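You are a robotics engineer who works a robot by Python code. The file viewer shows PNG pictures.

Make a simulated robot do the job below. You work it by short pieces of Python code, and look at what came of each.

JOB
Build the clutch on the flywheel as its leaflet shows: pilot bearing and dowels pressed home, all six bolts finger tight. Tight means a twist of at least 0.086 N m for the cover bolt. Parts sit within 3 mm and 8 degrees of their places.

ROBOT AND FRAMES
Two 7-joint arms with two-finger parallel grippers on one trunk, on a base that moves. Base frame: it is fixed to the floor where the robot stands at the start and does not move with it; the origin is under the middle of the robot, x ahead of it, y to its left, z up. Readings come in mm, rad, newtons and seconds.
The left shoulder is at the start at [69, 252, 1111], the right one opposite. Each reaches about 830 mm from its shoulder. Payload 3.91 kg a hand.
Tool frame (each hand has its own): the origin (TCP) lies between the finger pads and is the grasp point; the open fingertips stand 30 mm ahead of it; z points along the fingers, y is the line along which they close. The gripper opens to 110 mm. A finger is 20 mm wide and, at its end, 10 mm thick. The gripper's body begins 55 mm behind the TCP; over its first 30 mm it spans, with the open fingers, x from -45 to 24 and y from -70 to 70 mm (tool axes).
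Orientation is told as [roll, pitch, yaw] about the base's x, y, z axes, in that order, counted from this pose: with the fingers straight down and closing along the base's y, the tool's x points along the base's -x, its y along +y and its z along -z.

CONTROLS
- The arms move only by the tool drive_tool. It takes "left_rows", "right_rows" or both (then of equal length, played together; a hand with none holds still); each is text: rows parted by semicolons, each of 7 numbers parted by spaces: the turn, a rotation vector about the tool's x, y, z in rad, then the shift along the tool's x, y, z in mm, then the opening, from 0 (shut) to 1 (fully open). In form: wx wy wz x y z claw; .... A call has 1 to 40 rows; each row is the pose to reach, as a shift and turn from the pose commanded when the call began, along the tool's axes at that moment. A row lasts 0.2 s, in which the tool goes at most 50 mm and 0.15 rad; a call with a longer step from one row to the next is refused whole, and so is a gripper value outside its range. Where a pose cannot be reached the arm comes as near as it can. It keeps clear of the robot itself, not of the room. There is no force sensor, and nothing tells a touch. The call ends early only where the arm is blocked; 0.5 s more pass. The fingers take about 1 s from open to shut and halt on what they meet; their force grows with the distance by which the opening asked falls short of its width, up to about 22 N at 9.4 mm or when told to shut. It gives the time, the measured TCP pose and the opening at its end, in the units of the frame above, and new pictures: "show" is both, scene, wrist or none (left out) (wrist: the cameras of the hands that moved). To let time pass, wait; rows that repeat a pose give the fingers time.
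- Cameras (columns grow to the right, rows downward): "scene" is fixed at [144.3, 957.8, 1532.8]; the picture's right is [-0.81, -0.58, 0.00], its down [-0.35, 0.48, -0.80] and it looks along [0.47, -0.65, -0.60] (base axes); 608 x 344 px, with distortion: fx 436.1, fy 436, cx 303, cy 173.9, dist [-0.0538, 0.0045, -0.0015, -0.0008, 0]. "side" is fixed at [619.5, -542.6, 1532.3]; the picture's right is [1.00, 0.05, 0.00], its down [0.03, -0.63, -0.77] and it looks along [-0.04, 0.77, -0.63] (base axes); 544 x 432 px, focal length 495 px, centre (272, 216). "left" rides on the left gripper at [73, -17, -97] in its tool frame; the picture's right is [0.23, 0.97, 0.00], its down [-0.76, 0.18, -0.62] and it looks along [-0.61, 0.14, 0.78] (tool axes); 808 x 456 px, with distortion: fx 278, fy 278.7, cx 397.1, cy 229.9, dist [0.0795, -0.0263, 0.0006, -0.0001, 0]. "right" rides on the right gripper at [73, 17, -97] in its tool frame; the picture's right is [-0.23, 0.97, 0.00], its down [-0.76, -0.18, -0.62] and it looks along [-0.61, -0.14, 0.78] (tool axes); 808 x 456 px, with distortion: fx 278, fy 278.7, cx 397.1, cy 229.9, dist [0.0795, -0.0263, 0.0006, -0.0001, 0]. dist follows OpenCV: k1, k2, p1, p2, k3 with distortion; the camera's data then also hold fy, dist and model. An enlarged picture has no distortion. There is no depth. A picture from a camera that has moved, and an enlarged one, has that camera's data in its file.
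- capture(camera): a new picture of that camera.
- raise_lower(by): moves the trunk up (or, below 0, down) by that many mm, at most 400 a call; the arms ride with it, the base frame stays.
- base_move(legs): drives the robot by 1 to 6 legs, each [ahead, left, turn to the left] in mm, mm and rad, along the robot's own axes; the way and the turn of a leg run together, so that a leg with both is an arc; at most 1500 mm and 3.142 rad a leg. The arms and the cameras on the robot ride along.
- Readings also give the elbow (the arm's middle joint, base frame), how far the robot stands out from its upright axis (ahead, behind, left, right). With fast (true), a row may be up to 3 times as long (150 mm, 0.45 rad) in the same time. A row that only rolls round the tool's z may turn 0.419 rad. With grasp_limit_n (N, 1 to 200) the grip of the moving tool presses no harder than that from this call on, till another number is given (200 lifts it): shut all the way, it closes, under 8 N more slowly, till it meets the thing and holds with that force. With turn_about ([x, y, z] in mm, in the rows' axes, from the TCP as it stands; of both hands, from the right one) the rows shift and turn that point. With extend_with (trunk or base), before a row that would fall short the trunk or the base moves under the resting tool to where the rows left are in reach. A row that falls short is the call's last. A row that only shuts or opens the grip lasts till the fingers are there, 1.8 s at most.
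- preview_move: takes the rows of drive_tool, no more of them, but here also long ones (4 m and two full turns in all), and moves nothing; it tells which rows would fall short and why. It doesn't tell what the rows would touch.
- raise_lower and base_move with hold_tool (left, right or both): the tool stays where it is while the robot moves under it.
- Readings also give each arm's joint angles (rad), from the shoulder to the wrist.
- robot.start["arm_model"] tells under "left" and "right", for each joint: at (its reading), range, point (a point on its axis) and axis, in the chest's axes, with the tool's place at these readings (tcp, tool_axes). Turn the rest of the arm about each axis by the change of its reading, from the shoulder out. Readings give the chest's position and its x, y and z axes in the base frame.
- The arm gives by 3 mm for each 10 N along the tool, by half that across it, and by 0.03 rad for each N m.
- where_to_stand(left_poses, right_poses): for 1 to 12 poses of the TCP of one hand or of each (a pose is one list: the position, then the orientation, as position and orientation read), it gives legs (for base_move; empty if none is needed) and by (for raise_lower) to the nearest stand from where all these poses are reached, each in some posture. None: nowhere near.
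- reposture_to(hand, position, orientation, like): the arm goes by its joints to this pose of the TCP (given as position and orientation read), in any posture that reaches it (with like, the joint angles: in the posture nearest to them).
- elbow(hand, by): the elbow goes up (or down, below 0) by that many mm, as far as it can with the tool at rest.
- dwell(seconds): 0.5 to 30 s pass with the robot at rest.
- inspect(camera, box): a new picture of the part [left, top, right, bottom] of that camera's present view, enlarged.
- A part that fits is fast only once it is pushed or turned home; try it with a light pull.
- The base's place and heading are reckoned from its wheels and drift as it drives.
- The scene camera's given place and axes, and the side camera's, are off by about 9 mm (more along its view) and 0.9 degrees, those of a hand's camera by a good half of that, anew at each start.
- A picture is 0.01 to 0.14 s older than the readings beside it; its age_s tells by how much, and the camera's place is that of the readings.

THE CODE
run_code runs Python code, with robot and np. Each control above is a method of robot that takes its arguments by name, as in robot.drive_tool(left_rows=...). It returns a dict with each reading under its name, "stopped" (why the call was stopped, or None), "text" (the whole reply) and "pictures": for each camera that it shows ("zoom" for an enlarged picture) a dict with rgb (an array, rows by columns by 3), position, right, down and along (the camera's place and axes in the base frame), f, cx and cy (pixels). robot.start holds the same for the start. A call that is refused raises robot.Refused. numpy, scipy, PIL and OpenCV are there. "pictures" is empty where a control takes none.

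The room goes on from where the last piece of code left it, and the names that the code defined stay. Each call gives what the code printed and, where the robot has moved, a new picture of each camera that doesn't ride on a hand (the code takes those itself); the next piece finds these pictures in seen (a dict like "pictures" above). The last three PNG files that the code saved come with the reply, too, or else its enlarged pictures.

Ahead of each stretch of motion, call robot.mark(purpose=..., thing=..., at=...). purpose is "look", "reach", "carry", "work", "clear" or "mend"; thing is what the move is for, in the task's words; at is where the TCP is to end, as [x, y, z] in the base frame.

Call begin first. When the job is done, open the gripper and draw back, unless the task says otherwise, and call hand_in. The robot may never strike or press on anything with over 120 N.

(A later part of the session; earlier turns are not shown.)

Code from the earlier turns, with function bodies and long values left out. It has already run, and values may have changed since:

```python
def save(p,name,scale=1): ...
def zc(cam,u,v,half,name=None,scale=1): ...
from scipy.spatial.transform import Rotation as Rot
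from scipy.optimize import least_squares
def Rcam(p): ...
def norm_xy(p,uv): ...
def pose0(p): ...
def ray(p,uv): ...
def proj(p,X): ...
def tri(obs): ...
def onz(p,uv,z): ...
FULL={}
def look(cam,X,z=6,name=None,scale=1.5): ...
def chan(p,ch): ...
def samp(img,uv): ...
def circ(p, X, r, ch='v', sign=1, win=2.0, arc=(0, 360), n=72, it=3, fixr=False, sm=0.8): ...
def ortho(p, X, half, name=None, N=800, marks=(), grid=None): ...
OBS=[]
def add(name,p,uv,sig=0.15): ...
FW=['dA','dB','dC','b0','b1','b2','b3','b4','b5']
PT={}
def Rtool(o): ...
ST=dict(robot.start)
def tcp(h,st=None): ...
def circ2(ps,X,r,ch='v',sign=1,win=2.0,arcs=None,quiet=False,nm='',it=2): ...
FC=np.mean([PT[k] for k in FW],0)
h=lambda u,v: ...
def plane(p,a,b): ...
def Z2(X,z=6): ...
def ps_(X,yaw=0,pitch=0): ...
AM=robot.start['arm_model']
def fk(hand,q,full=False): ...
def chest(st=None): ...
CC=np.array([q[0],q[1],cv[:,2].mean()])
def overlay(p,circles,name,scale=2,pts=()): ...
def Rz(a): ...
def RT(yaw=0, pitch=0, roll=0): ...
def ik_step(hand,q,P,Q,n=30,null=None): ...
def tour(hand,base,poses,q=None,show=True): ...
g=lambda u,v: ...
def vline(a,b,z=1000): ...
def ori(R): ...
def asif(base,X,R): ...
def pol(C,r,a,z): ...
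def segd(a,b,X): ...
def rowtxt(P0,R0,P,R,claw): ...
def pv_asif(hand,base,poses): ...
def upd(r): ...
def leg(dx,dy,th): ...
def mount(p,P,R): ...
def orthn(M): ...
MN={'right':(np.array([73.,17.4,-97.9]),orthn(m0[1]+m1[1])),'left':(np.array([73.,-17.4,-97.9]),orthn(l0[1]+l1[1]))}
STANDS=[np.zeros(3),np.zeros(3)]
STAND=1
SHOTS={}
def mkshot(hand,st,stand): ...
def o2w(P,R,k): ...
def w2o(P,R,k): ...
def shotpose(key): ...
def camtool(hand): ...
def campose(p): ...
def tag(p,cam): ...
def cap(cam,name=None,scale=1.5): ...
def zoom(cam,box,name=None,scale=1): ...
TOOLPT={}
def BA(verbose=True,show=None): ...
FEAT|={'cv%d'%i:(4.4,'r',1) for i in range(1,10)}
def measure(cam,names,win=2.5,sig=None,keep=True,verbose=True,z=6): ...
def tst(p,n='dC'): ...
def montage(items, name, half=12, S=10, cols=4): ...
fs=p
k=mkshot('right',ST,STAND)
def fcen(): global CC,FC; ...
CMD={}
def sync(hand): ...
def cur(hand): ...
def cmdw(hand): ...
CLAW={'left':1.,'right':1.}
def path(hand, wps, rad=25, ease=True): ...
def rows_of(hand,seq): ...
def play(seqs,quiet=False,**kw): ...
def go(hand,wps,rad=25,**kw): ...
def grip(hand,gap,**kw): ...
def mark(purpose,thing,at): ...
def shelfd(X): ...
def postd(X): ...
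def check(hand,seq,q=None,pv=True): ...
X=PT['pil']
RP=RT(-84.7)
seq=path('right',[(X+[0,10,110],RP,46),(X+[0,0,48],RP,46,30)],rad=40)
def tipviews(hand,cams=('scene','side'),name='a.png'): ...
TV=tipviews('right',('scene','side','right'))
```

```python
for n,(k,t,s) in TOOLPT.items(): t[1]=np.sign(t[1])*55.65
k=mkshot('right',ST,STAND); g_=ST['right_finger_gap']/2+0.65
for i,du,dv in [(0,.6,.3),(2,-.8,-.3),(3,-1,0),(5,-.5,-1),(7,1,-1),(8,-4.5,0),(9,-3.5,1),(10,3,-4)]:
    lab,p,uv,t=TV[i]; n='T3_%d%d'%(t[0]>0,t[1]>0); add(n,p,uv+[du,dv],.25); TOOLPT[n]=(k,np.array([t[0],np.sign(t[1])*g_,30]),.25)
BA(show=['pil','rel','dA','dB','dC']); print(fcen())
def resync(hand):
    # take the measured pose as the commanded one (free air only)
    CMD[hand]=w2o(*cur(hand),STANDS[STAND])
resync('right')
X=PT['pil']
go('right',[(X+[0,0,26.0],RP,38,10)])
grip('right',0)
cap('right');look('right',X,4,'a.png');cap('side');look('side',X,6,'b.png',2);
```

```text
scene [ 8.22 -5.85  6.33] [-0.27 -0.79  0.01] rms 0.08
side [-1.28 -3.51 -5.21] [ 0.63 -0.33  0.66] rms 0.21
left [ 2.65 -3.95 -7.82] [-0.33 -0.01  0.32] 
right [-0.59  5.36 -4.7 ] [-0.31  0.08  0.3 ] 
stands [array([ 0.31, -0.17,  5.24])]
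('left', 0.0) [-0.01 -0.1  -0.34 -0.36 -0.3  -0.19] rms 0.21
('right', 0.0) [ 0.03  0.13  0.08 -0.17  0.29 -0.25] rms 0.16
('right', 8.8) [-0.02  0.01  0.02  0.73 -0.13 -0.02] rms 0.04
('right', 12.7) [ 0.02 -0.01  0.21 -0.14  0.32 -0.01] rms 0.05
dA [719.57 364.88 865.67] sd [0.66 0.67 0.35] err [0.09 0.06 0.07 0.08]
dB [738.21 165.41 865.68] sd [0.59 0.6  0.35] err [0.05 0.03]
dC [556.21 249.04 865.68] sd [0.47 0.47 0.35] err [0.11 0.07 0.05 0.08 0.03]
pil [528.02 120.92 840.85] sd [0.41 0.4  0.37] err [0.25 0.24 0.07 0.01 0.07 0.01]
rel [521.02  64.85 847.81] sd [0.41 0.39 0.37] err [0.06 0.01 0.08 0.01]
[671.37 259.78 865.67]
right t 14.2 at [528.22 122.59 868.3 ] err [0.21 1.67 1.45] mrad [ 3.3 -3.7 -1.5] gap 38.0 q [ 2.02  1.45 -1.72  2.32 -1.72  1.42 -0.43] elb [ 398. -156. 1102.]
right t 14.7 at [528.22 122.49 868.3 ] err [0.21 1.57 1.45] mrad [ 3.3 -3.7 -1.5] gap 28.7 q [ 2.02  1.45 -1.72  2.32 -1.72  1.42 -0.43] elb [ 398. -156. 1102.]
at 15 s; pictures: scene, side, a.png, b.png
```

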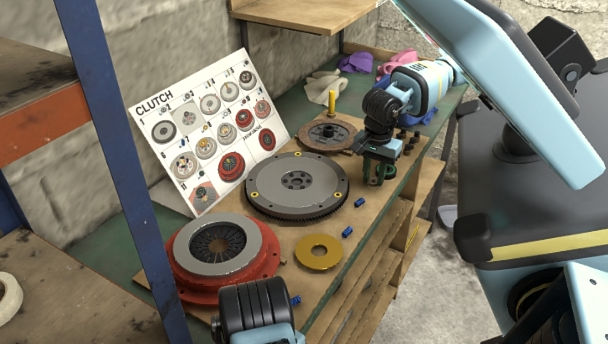

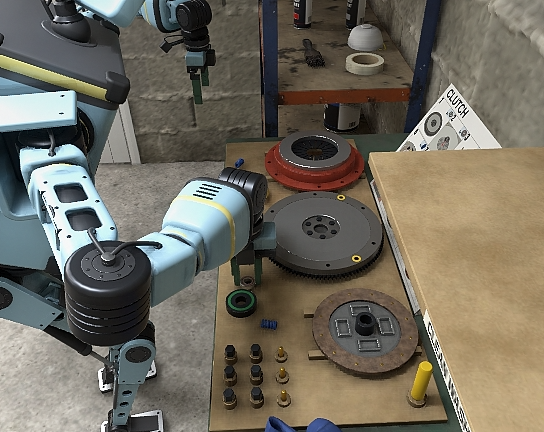

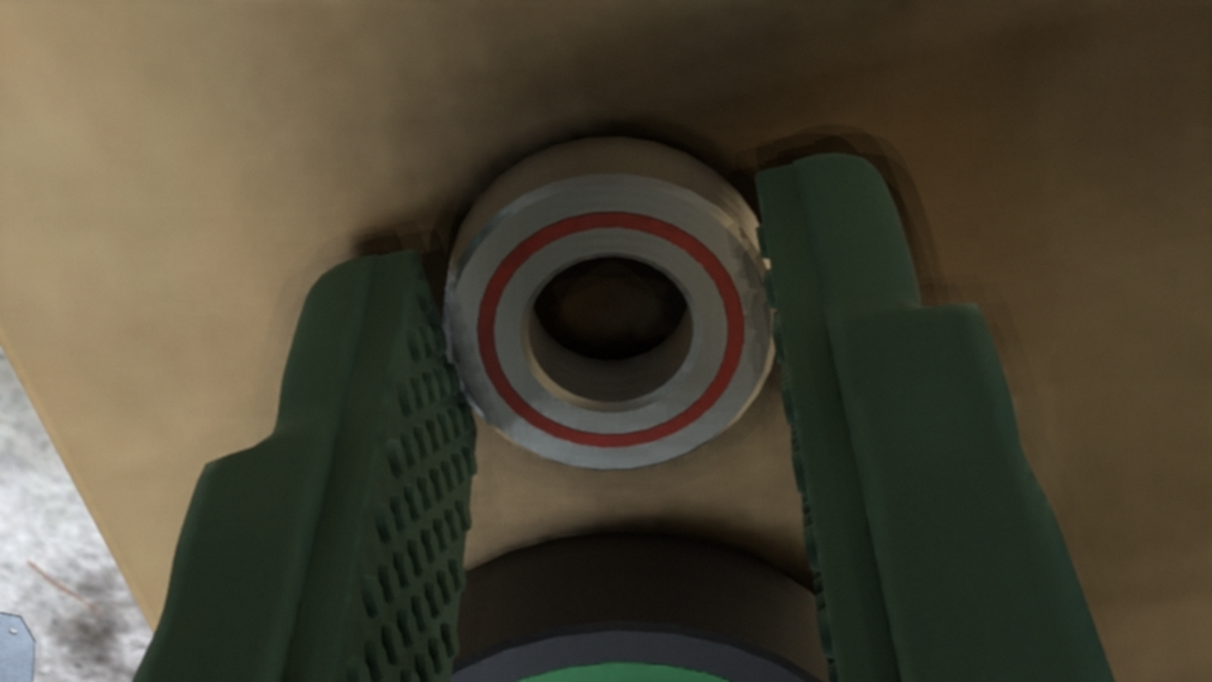

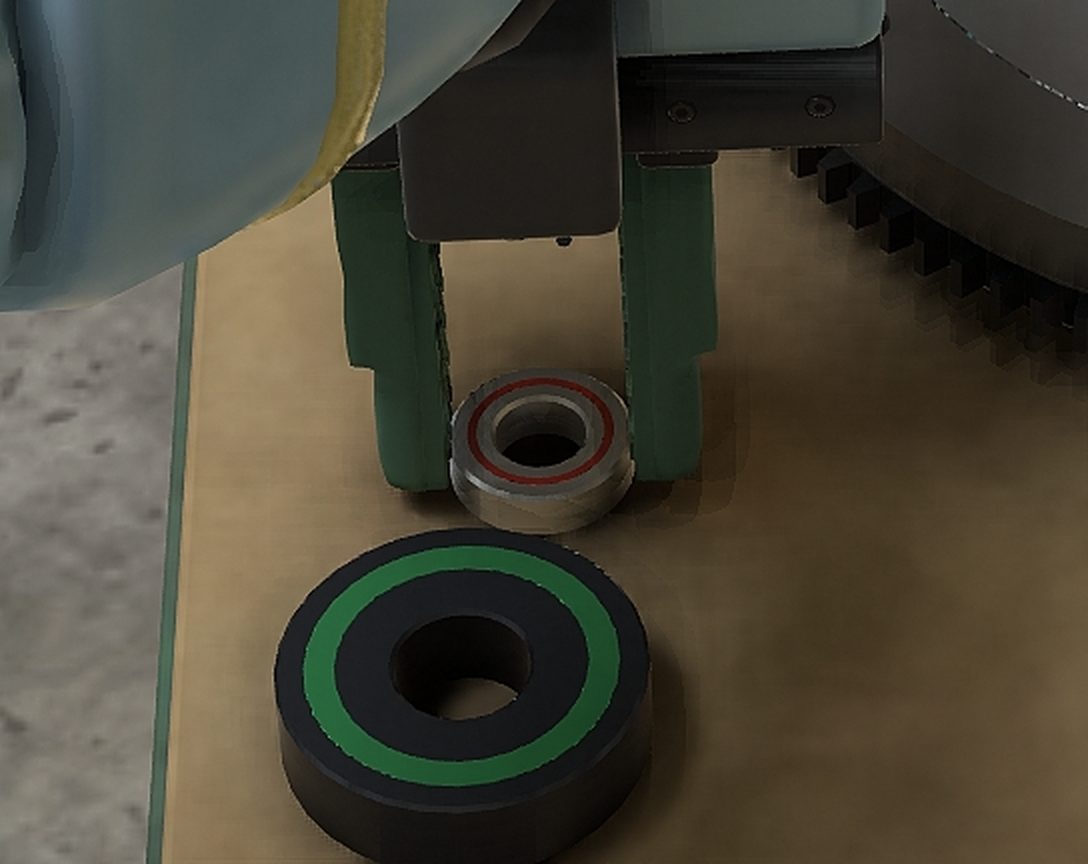

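```python
def held_circle(hand,X,r,ch,sign,cams=None,win=2.0,z=5,arcs=None):
    cams=cams or [hand,'scene','side']; ps=[]
    for c in cams: cap(c); ps.append(look(c,X,6 if c not in MN else z))
    o=circ2(ps,X,r,ch,sign,win,arcs,nm='circle'); P,R=cur(hand)
    print(' in tool',(o[0]-P)@R); return o[0],(o[0]-P)@R
cap('right'); m=measure('right',['rel','b4','b5'],keep=False)
Xw,Tp=held_circle('right',PT['pil'],11.8,'r',-1,['right','side'])
TV=tipviews('right',('scene','side'))
```

```text
right rel d [ 0.4 -0. ] r 24.45 mad 0.19 good 0.50 REJ
circle [528.   121.12 840.57] r [11.87 11.85] e [0.26 0.26] mad [0.02 0.04]
 in tool [-1.42 -0.45 27.72]
at 15 s; pictures: a.png
```

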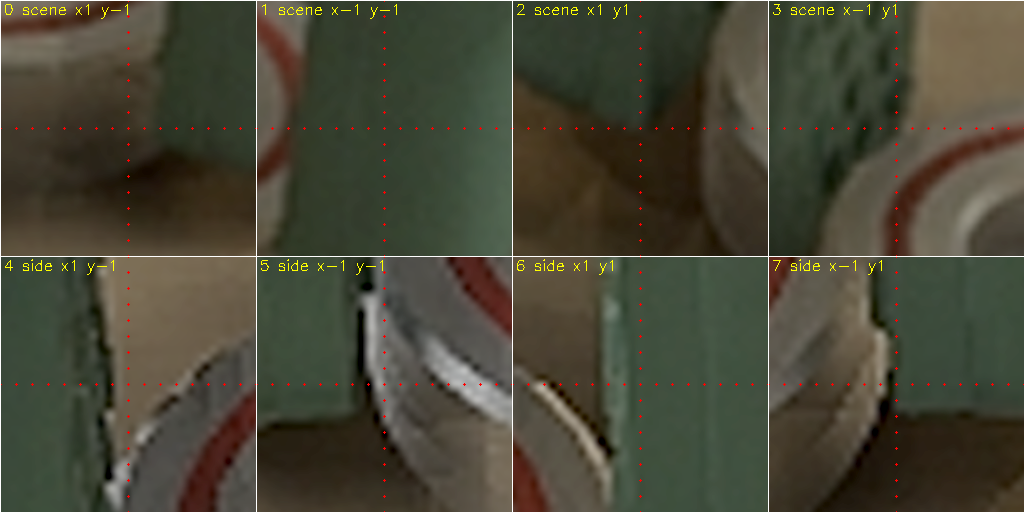

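```python
def camderived(p):
    c,Rc=pose0(p); mc,mR=MN[p['cam']]; R=Rc@mR.T; return c-R@mc,R
def dpose(a,b): return np.r_[a[0]-b[0],1000*Rot.from_matrix(a[1]@b[1].T).as_rotvec()]
print('cam-derived - cmd',dpose(camderived(FULL['right']),CMD['right']),' tcp - cmd',dpose(tcp('right'),CMD['right']))
seenk=set()
for o in OBS:
    if o[1]['cam'] in MN and o[1]['shot'] not in seenk:
        k=o[1]['shot'];seenk.add(k);s=SHOTS[k]; print(k,'cam-tcp',dpose(camderived(o[1]),(s['P'],s['R'])),'BA',s['d']*[1,1,1,1e3,1e3,1e3])
k=mkshot('right',ST,STAND); g_=ST['right_finger_gap']/2+0.65
for i,du,dv in [(0,4,2.5),(2,1.5,.3),(5,-3.3,3.8),(7,-2,3.5)]:
    lab,p,uv,t=TV[i]; n='T4_%d%d'%(t[0]>0,t[1]>0); add(n,p,uv+[du,dv],.3); TOOLPT[n]=(k,np.array([t[0],np.sign(t[1])*g_,30]),.25)
PT['pil2']=Xw; FEAT['pil2']=FEAT['pil']
for c in('right','side','scene'): measure(c,['pil2'])
SSH=np.array([.7,.7,.7,.0025,.0025,.0025])
BA(show=['pil','pil2','rel','dA','dB','dC']); print(fcen())
P,R=cur('right'); Tp=(PT['pil2']-P)@R; print('in tool',Tp,'true-cmd',dpose(cur('right'),cmdw('right')))
```

```text
cam-derived - cmd [-1.89  1.66 -1.3   4.34 -2.28 -0.64]  tcp - cmd [ 0.21  1.57  1.45  3.33 -3.73 -1.47]
('left', 0.0) cam-tcp [ 0.33 -0.04 -0.18  0.77 -0.25 -2.25] BA [-0.01 -0.1  -0.34 -0.36 -0.3  -0.19]
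('right', 0.0) cam-tcp [-0.78  0.05  0.33 -2.17 -0.27 -1.51] BA [ 0.03  0.13  0.08 -0.17  0.29 -0.25]
('right', 8.8) cam-tcp [ 1.06  0.61 -0.22  1.96  0.99  1.51] BA [-0.02  0.01  0.02  0.73 -0.13 -0.02]
('right', 12.7) cam-tcp [-0.58 -0.17 -0.39 -2.94 -0.42  1.19] BA [ 0.02 -0.01  0.21 -0.14  0.32 -0.01]
  right pil2 d [0.26 0.03] r 11.87 mad 0.01 good 1.00 
  side pil2 d [-0.26  0.02] r 11.85 mad 0.04 good 1.00 
  scene pil2 d [-0.19 -0.75] r 12.10 mad 0.10 good 0.86 
scene [ 8.64 -5.94  8.09] [-0.26 -0.79  0.02] rms 0.10
side [-1.6  -3.66 -4.06] [ 0.63 -0.32  0.67] rms 0.20
left [ 2.55 -3.85 -7.7 ] [-0.3   0.02  0.34] 
right [-0.48  5.38 -4.57] [-0.3   0.07  0.25] 
stands [array([-0.01, -0.91,  4.14])]
('left', 0.0) [ 0.05 -0.23 -0.41 -1.14 -1.21 -0.58] rms 0.21
('right', 0.0) [ 0.03  0.34  0.14  0.21  0.09 -0.9 ] rms 0.16
('right', 8.8) [ 0.12 -0.03 -0.12  1.44 -0.39  0.47] rms 0.04
('right', 12.7) [ 0.31  0.46  0.61  0.01  0.84 -0.04] rms 0.05
('right', 14.7) [-0.43 -0.44 -0.32 -0.22 -0.12  0.  ] rms 0.01
dA [719.12 364.31 866.08] sd [0.9  0.92 0.42] err [0.09 0.06 0.07 0.08]
dB [737.7  165.17 866.09] sd [0.79 0.84 0.41] err [0.06 0.04]
dC [556.01 248.72 866.09] sd [0.68 0.67 0.41] err [0.12 0.06 0.05 0.07 0.03]
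pil [527.85 120.81 841.3 ] sd [0.6  0.6  0.44] err [0.26 0.24 0.06 0.01 0.05 0.01]
pil2 [527.52 120.71 841.35] sd [0.6  0.61 0.44] err [0.02 0.08 0.05]
rel [520.85  64.83 848.25] sd [0.59 0.59 0.44] err [0.09 0.01 0.08 0.  ]
[670.99 259.41 866.08]
in tool [-0.84  0.02 26.63] true-cmd [-0.23  1.13  1.13  3.13 -3.83 -1.47]
at 15 s; pictures: 239_zoom.png, 240_zoom.png, 241_zoom.png
```

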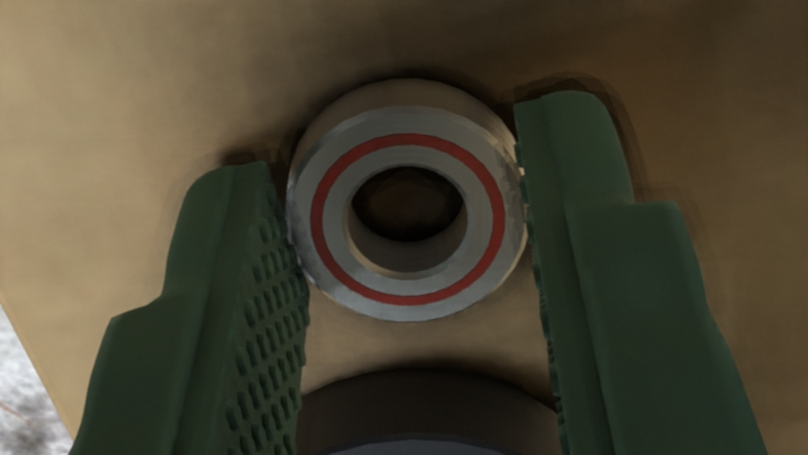

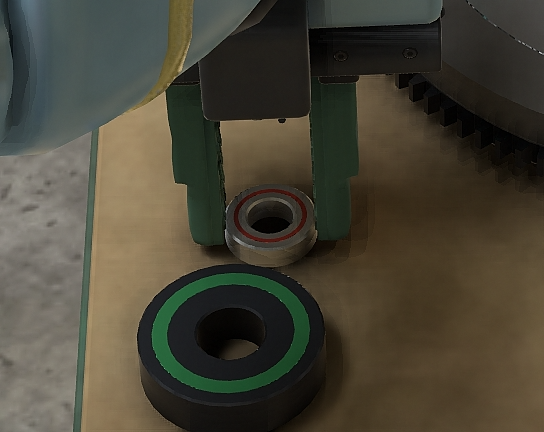

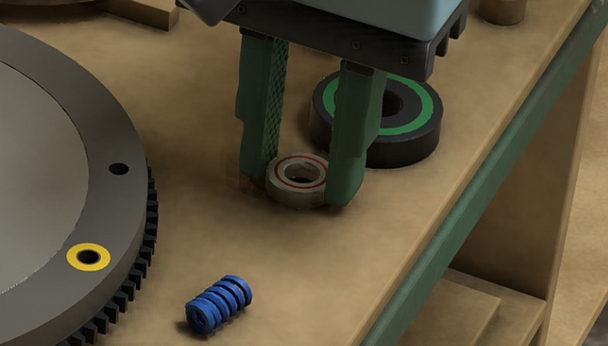

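```python
def fuse(p):
    s=SHOTS[p['shot']]
    if not s.get('fused'):
        P,R=camderived(p); w=Rot.from_matrix(R@s['R'].T).as_rotvec()
        Pn=s['P']+0.4*(P-s['P']); Rn=Rot.from_rotvec(0.5*w).as_matrix()@s['R']
        if s['d'].any(): s['d']=s['d']-np.r_[Pn-s['P'],0.5*w]
        s['P'],s['R'],s['fused']=Pn,Rn,True
for o in OBS:
    if 'shot' in o[1]: fuse(o[1])
def tag(p,cam):
    p['cam']=cam
    if cam in MN: p['shot']=mkshot(cam,ST,STAND); fuse(p)
    return p
SSH=np.array([.55,.55,.55,.0018,.0018,.0018])
BA(False);fcen()
P,R=cur('right'); Tp=(PT['pil2']-P)@R; print(Tp,FC)
tgt=np.array([FC[0],FC[1],FC[2]-5+7+9])-RP@Tp
Pc,_=cmdw('right')
seq=path('right',[(Pc+[0,0,70],RP,0,30),(tgt+[0,0,35],RP,0),(tgt,RP,0,15)],rad=30)
check('right',seq); mark('carry','pilot bearing',tgt-[0,0,9]); play({'right':seq})
cap('right','a.png'); m=measure('right',FW)
P,R=cur('right'); PT['pil3']=P+R@Tp; FEAT['pil3']=FEAT['pil']
for c in('right','side','scene'): cap(c); measure(c,['pil3'])
look('right',FC,3.5,'b.png');look('scene',FC,6,'c.png',2);
```

```text
[-0.81  0.03 26.57] [671.5  259.36 865.6 ]
rows 11 axis-to-shelf 147 post 477 joint margin 0.17 err 0 q [ 2.08  0.87 -1.64  1.7  -1.58  1.51 -0.48] elbow [ 527.  -12. 1113.] every row is in reach
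right t 17.4 at [672.43 261.95 903.7 ] err [1.05 1.78 0.53] mrad [ 3.3 -3.7 -2.5] gap 28.7 q [ 2.09  0.86 -1.64  1.7  -1.57  1.51 -0.48] elb [ 526.   -9. 1111.]
  right dB d [-1.43 -1.04] r 9.32 mad 0.31 good 0.44 REJ
  right dC d [1.65 1.01] r 8.69 mad 0.01 good 1.00 
  right b0 d [1.59 0.68] r 4.17 mad 0.02 good 1.00 
  right b3 d [0.57 1.07] r 4.16 mad 0.02 good 1.00 
  right b4 d [ 0.88 -0.58] r 4.47 mad 0.21 good 0.54 REJ
  right b5 d [1.44 1.32] r 4.12 mad 0.02 good 1.00 
  right pil3 d [-0.05  0.05] r 11.78 mad 0.02 good 1.00 
  side pil3 d [-1.06  0.38] r 11.93 mad 0.08 good 1.00 
  scene pil3 d [-0.67 -1.48] r 12.21 mad 0.06 good 0.68 REJ
at 17 s; pictures: scene, side, a.png, b.png, c.png
```

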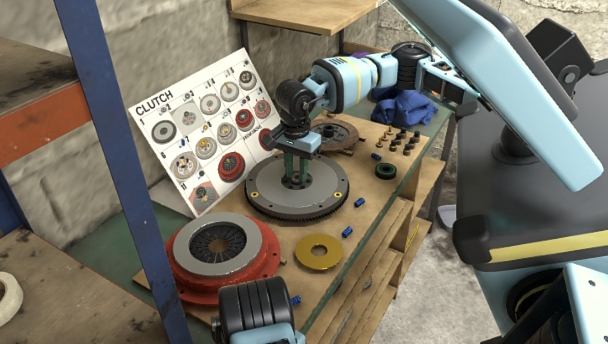

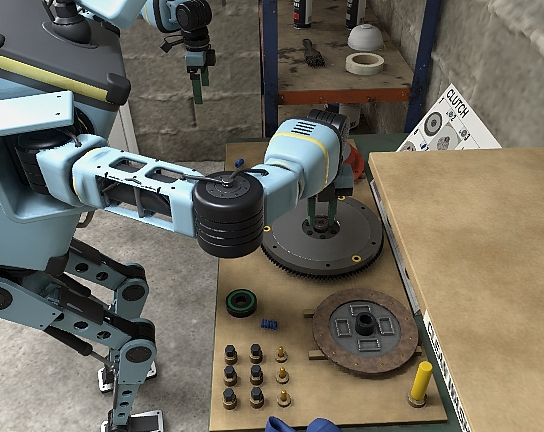

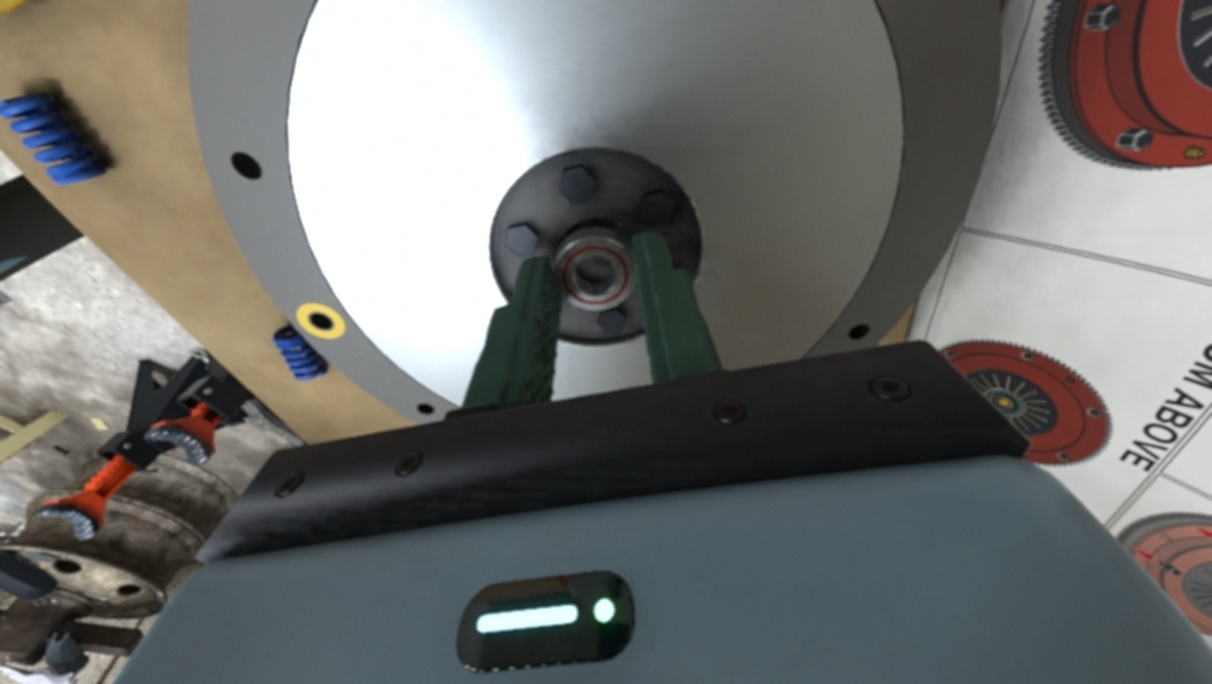

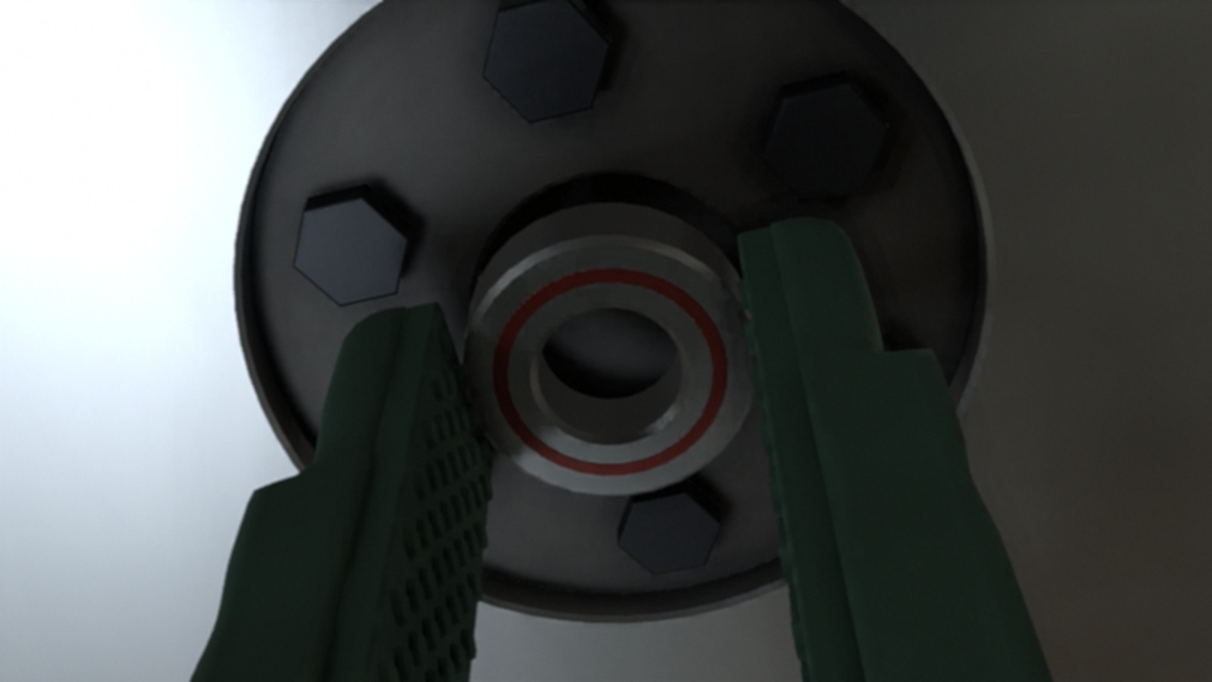

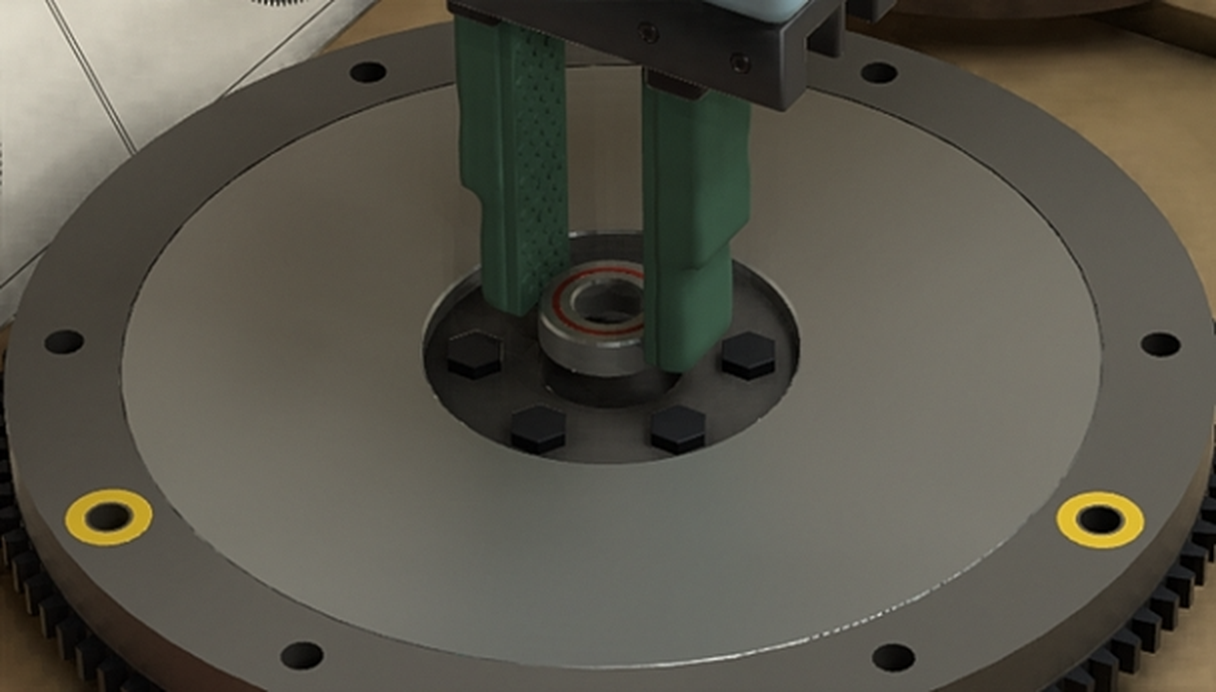

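```python
import time; t0=time.time()
BA(show=['pil3']); fcen(); print(time.time()-t0)
P,R=cur('right'); Tp=(PT['pil3']-P)@R; print('FC',FC,'bearing-FC',PT['pil3']-FC,'Tp',Tp,'true-cmd',dpose(cur('right'),cmdw('right')))
p=look('right',FC,3.2); f=circ(p,FC,40.7,'v',0,2,arc=[(60,170)],n=60); print('recess',f['X']-FC,f['r'],f['mad'])
f=circ(p,FC,101.5,'v',0,3,arc=[(60,170)],n=60)
overlay(p,[(*FC,40),(*FC[:2],FC[2]-5,15),(*PT['pil3'],11.8),(*PT['pil3'][:2],PT['pil3'][2]-8,15)],'a.png',1.5);
```

```text
scene [ 7.3  -5.98  6.07] [-0.28 -0.75  0.05] rms 0.10
side [-1.95 -3.63 -5.96] [ 0.6  -0.27  0.7 ] rms 0.21
left [ 2.66 -3.87 -7.83] [-0.31 -0.    0.31] 
right [-0.47  5.41 -4.79] [-0.31  0.05  0.31] 
stands [array([ 0.36, -0.91,  4.53])]
('left', 0.0) [ 0.    0.01 -0.42 -0.73 -0.65 -0.37] rms 0.22
('right', 0.0) [ 0.04  0.05 -0.08  0.68  0.09 -0.25] rms 0.16
('right', 8.8) [-0.12  0.17 -0.02  0.54 -0.59 -0.48] rms 0.04
('right', 12.7) [ 0.41  0.62  0.03  0.45  0.26 -0.44] rms 0.05
('right', 14.7) [ 0.31 -0.46 -0.04 -0.16 -0.24 -0.02] rms 0.02
('right', 17.4) [-0.6  -0.33  0.47 -0.19  0.36  0.32] rms 0.01
pil3 [671.38 260.72 877.44] sd [0.62 0.66 0.32] err [0.02 0.04]
0.9805471897125244
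FC [671.81 259.57 865.35] bearing-FC [-0.42  1.15 12.09] Tp [-0.78 -0.04 26.58] true-cmd [-0.03  1.18  0.85  3.85 -2.68 -0.97]
recess [ 0.09 -0.02  0.  ] 40.51987013693855 0.010824498651036407
at 17 s; pictures: a.png
```

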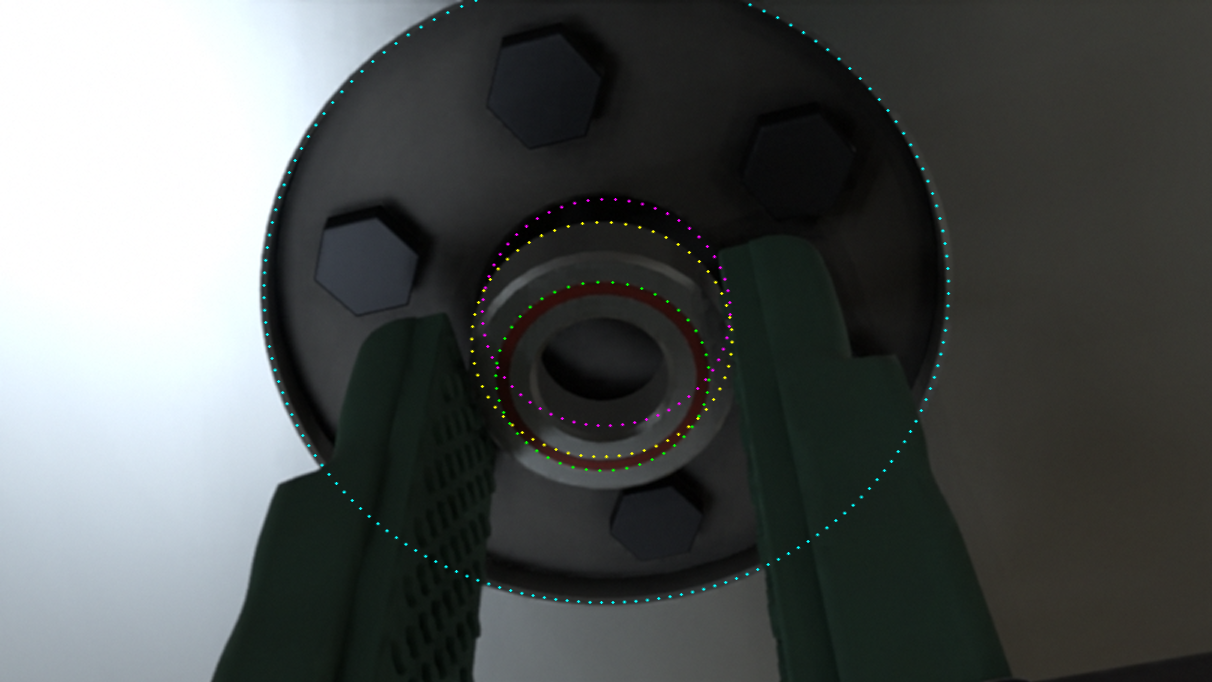

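```python
resync('right')
tg=lambda dz: np.array([FC[0],FC[1],FC[2]+dz])-RP@Tp
go('right',[(tg(7),RP,0,4),(tg(0.3),RP,0,2.5)])
def locate(hand,names=None,verbose=False):
    cap(hand); m=measure(hand,names or FW,keep=False,verbose=verbose); k=mkshot(hand,ST,STAND); s=SHOTS[k]
    if not m: print('no marks'); return
    def res(x):
        s['d']=x*SSH; out=[x]
        for n,f in m.items():
            c,d=ray(f['p'],f['uv']); v=PT[n]-c; out.append((v-d[0]*(v@d[0]))/0.1)
        return np.concatenate(out)
    x=least_squares(res,np.zeros(6),loss='soft_l1').x; e=res(x)[6:]*0.1
    print('located by',list(m),'d',s['d']*[1,1,1,1e3,1e3,1e3],'rms %.2f'%np.sqrt((e**2).mean()),'true-cmd',dpose(cur(hand),cmdw(hand)))
locate('right'); P,R=cur('right')
Xw,T2=held_circle('right',P+R@Tp,11.8,'r',-1,['right','side']); print('bearing-FC',Xw-FC)
look('right',FC,3.5,'b.png');cap('scene');look('scene',FC,6,'c.png',2);
```

```text
right t 18.6 at [672.25 260.9  894.7 ] err [0.48 0.56 2.47] mrad [-0.6 -4.1 -0.2] gap 28.7 q [ 2.07  0.86 -1.65  1.7  -1.59  1.49 -0.48] elb [ 525.  -12. 1110.]
located by ['dC', 'b0'] d [-0.87 -0.27  0.14 -0.27  0.35 -0.24] rms 0.03 true-cmd [-0.47  0.17  2.23 -1.81 -3.44 -0.53]
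circle [671.38 259.57 867.69] r [11.82 11.89] e [0.06 0.06] mad [0.03 0.08]
 in tool [-0.9  -0.09 26.78]
bearing-FC [-0.42 -0.    2.34]
at 19 s; pictures: scene, side, b.png, c.png
```

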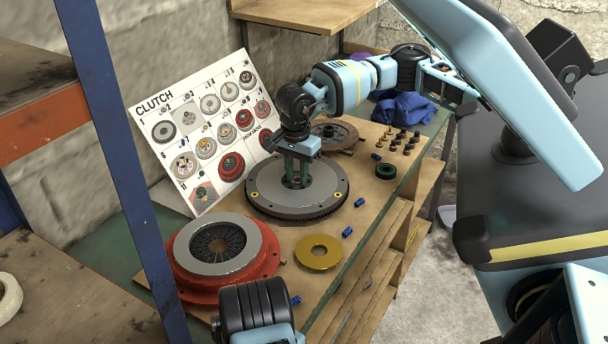

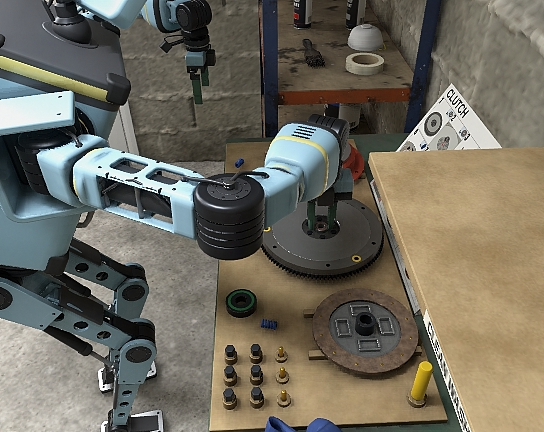

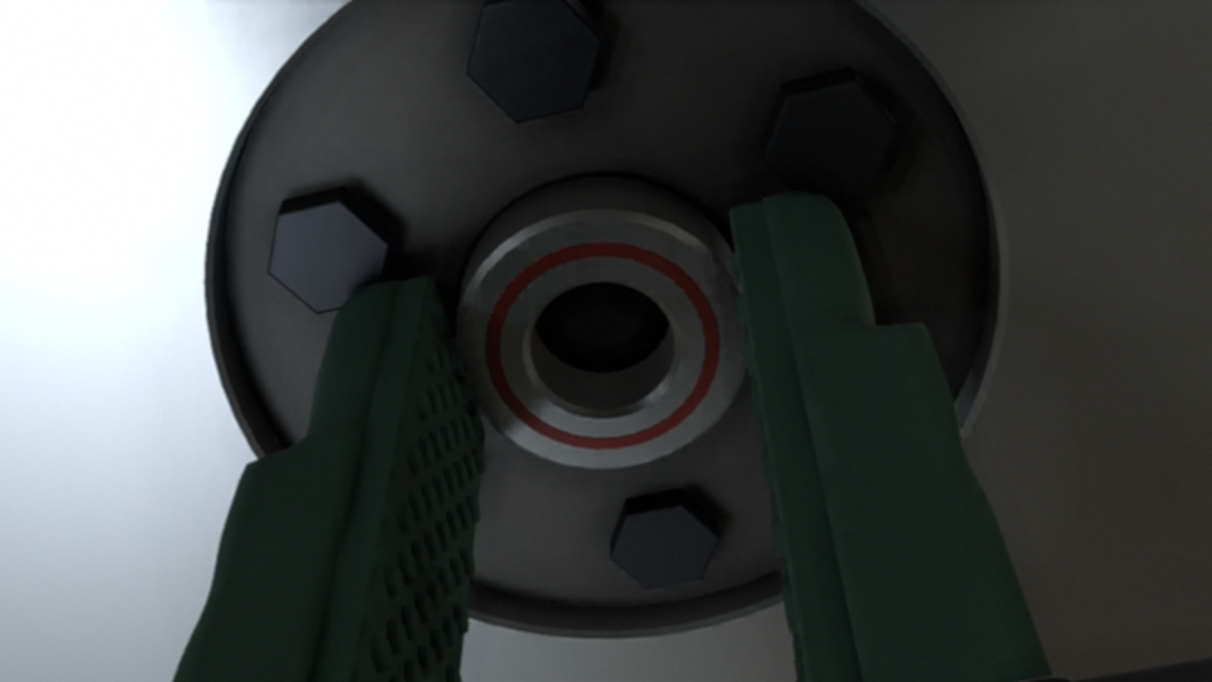

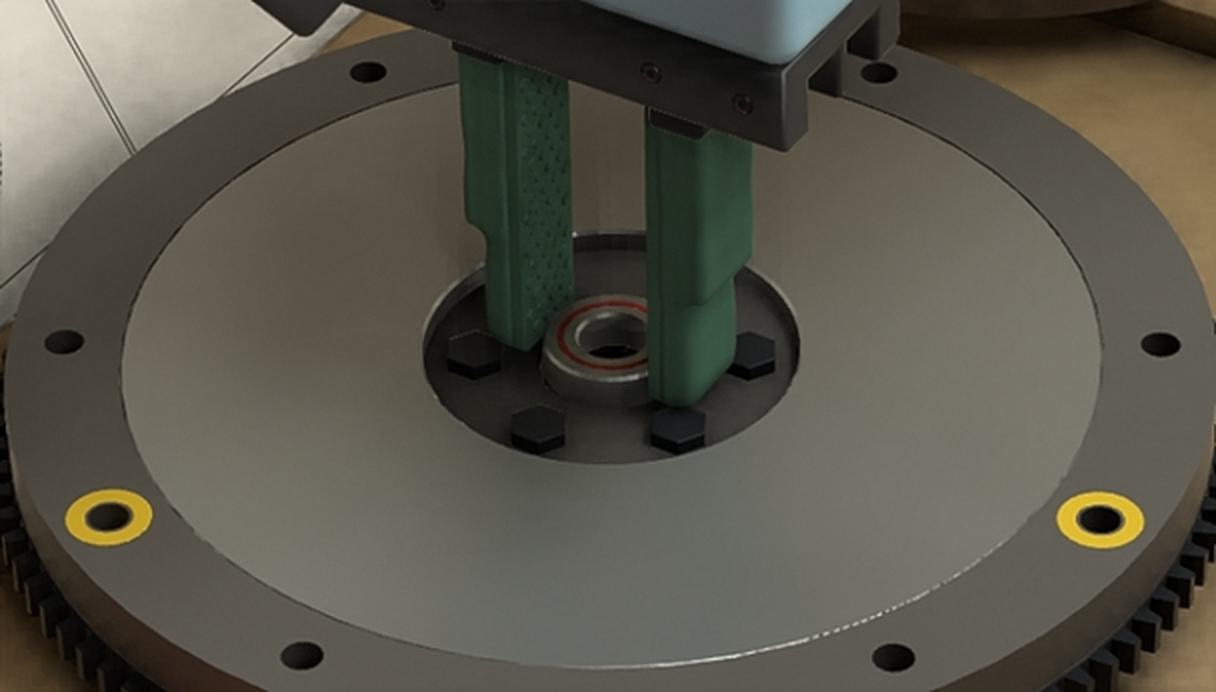

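```python
C=lambda dz,dx=0,dy=0: np.array([FC[0]+dx,FC[1]+dy,FC[2]+dz])
mark('work','pilot bearing',C(25))
Pc,_=cmdw('right')
seq=[(Pc+[0,0,2.2],RP,36/110),(Pc+[0,0,2.5],RP,36/110),(C(35,.3,0),RP,36/110),(C(39,.4),RP,34/110),(C(39,.4),RP,0.)]
play({'right':seq})
cap('right');cap('side');cap('scene')
Xw,_=held_circle('right',C(2.3),11.8,'r',-1,['scene','side']); print('bearing-FC',Xw-FC)
look('scene',FC,6,'c.png',2);
```

```text
right t 20.4 at [671.86 259.2  905.4 ] err [-0.35 -0.36  1.05] mrad [-2.6 -4.2 -0.2] gap 0.0 q [ 2.09  0.87 -1.63  1.7  -1.57  1.51 -0.48] elb [ 528.   -9. 1113.]
circle [670.67 260.19 867.65] r [11.14 11.94] e [0.33 0.33] mad [0.29 0.27]
 in tool [ 1.01 -0.81 37.56]
bearing-FC [-1.14  0.62  2.3 ]
at 20 s; pictures: scene, side, c.png
```

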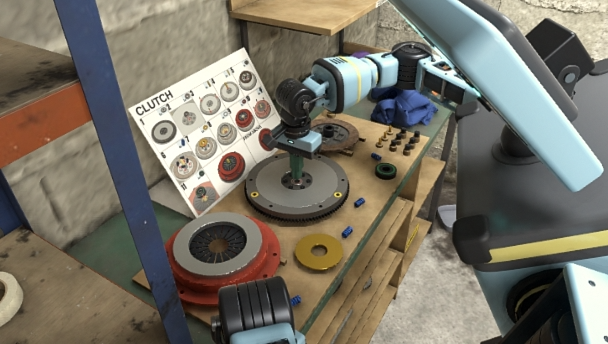

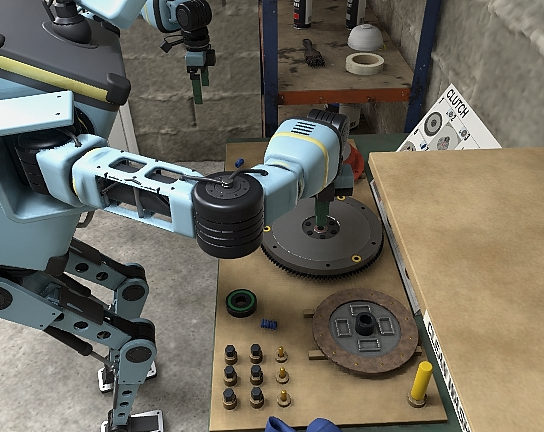

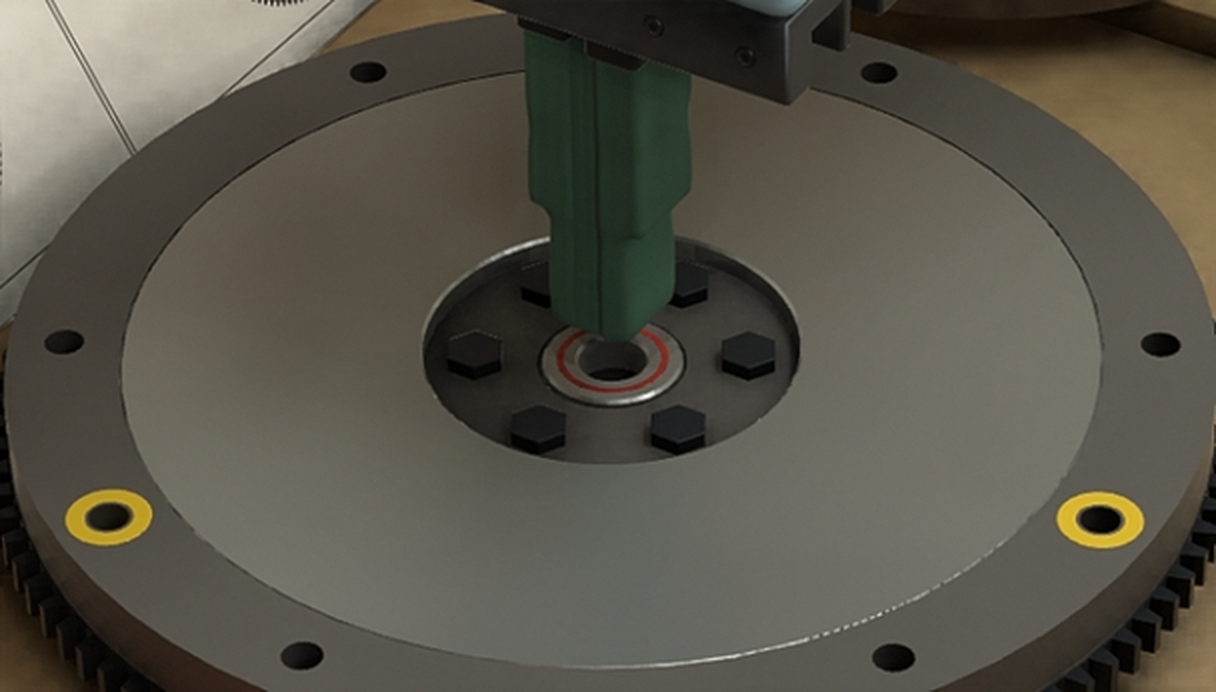

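```python
def ringz(cam,X,r,ch,sign,win=2.5,arc=(0,360),z=6):
    # height of a circle known to be centred on the vertical through X
    cap(cam); p=look(cam,X,z); X=np.array(X,float); X0=X.copy()
    for i in range(3):
        f=circ(p,X,r,ch,sign,win if i==0 else 1.2,arc=arc); c,d=ray(p,f['uv']); d=d[0]
        t=((X0-c)[:2]@d[:2])/(d[:2]@d[:2]); Y=c+t*d; X[2]=Y[2]
    print(cam,'z-FC %.2f side miss %.2f r %.2f mad %.2f'%(Y[2]-FC[2],np.linalg.norm((Y-X0)[:2]),f['r'],f['mad'])); return Y[2]
for c in('scene','side'): ringz(c,C(-4),11.8,'r',-1)
go('right',[(C(28,.4),RP,0,8),(C(25-7,.4),RP,0,2.5)])
locate('right'); print('tip-FC',cur('right')[0][2]-30-FC[2])
cap('scene');look('scene',FC,6,'c.png',2);
```

```text
scene z-FC -3.94 side miss 0.32 r 12.02 mad 0.08
side z-FC -3.68 side miss 0.29 r 11.88 mad 0.05
right t 21.9 at [670.96 259.   891.7 ] err [-1.25 -0.56  8.35] mrad [ 2.7 -7.8 -1.2] gap 0.0 q [ 2.06  0.87 -1.64  1.69 -1.59  1.49 -0.49] elb [ 526.  -10. 1106.]
located by ['dC', 'b0'] d [ 0.3   0.25 -0.27 -0.54 -0.27 -1.05] rms 0.03 true-cmd [-1.07 -0.02  7.61  1.7  -6.23 -2.41]
tip-FC -4.388200255336415
at 22 s; pictures: scene, side, c.png
```

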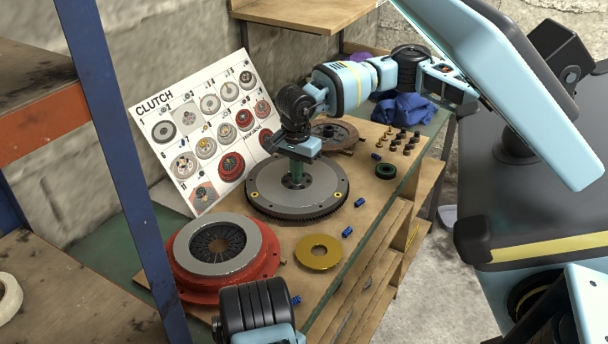

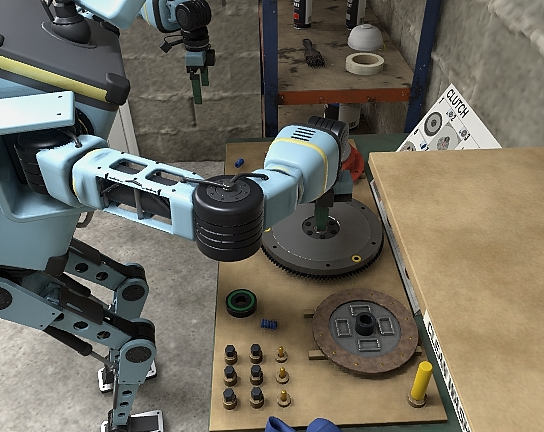

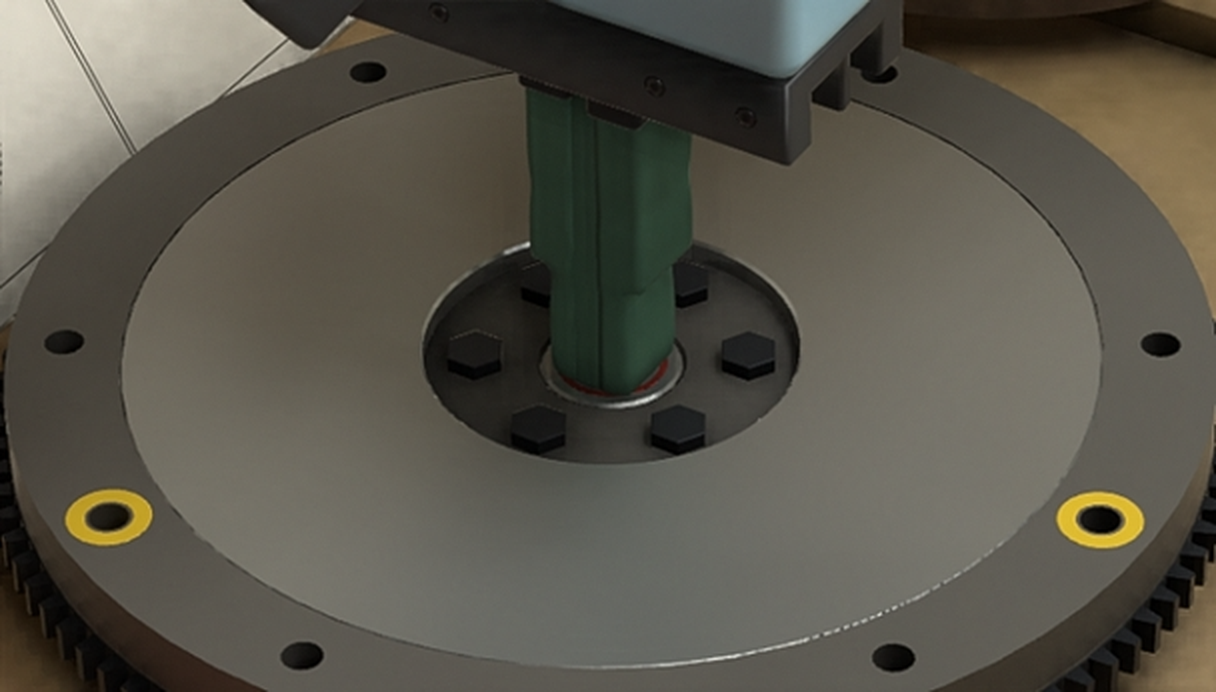

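```python
def arcz(cam,X,r,ch,sign,arc,win=1.5,z=6):
    # height from an arc of known centre and radius
    cap(cam); p=look(cam,X,z); f=circ(p,X,r,ch,sign,win,arc=arc,fixr=True,it=1,n=30); c,_=campose(p); E=f['E']
    def res(dz):
        t=(X[2]+dz[0]-c[2])/(E[:,2]-c[2]); Y=c+(E-c)*t[:,None]; return np.hypot(*(Y[:,:2]-X[:2]).T)-r
    s=least_squares(res,[0],loss='cauchy',f_scale=.1); return X[2]+s.x[0]-FC[2],np.median(abs(s.fun))
def rep(): print([np.round(arcz(c,C(-4.3),11.85,'r',-1,a),2) for c,a in(('scene',(80,120)),('scene',(150,185)),('side',(-110,-70)),('right',(60,110)))])
rep()
go('right',[(C(25-13,.4),RP,0,2)])
locate('right'); print('tip-FC',cur('right')[0][2]-30-FC[2]); rep()
cap('scene');look('scene',FC,6,'c.png',2);
```

```text
[array([-5.05,  0.03]), array([-5.08,  0.06]), array([-5.1 ,  0.05]), array([-4.74,  0.03])]
right t 22.8 at [671.06 259.   891.7 ] err [-1.15 -0.56 14.35] mrad [ 4.4 -4.6 -1.2] gap 0.0 q [ 2.06  0.86 -1.64  1.69 -1.59  1.49 -0.49] elb [ 527.  -13. 1106.]
located by ['dC', 'b0'] d [ 0.32  0.25 -0.41 -0.42 -0.4  -0.93] rms 0.02 true-cmd [-0.99 -0.04 13.48  2.52 -4.52 -2.34]
tip-FC -4.521292113486538
[array([-5.07,  0.04]), array([-5.09,  0.05]), array([-5.1 ,  0.06]), array([-4.88,  0.03])]
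at 23 s; pictures: scene, side, c.png
```

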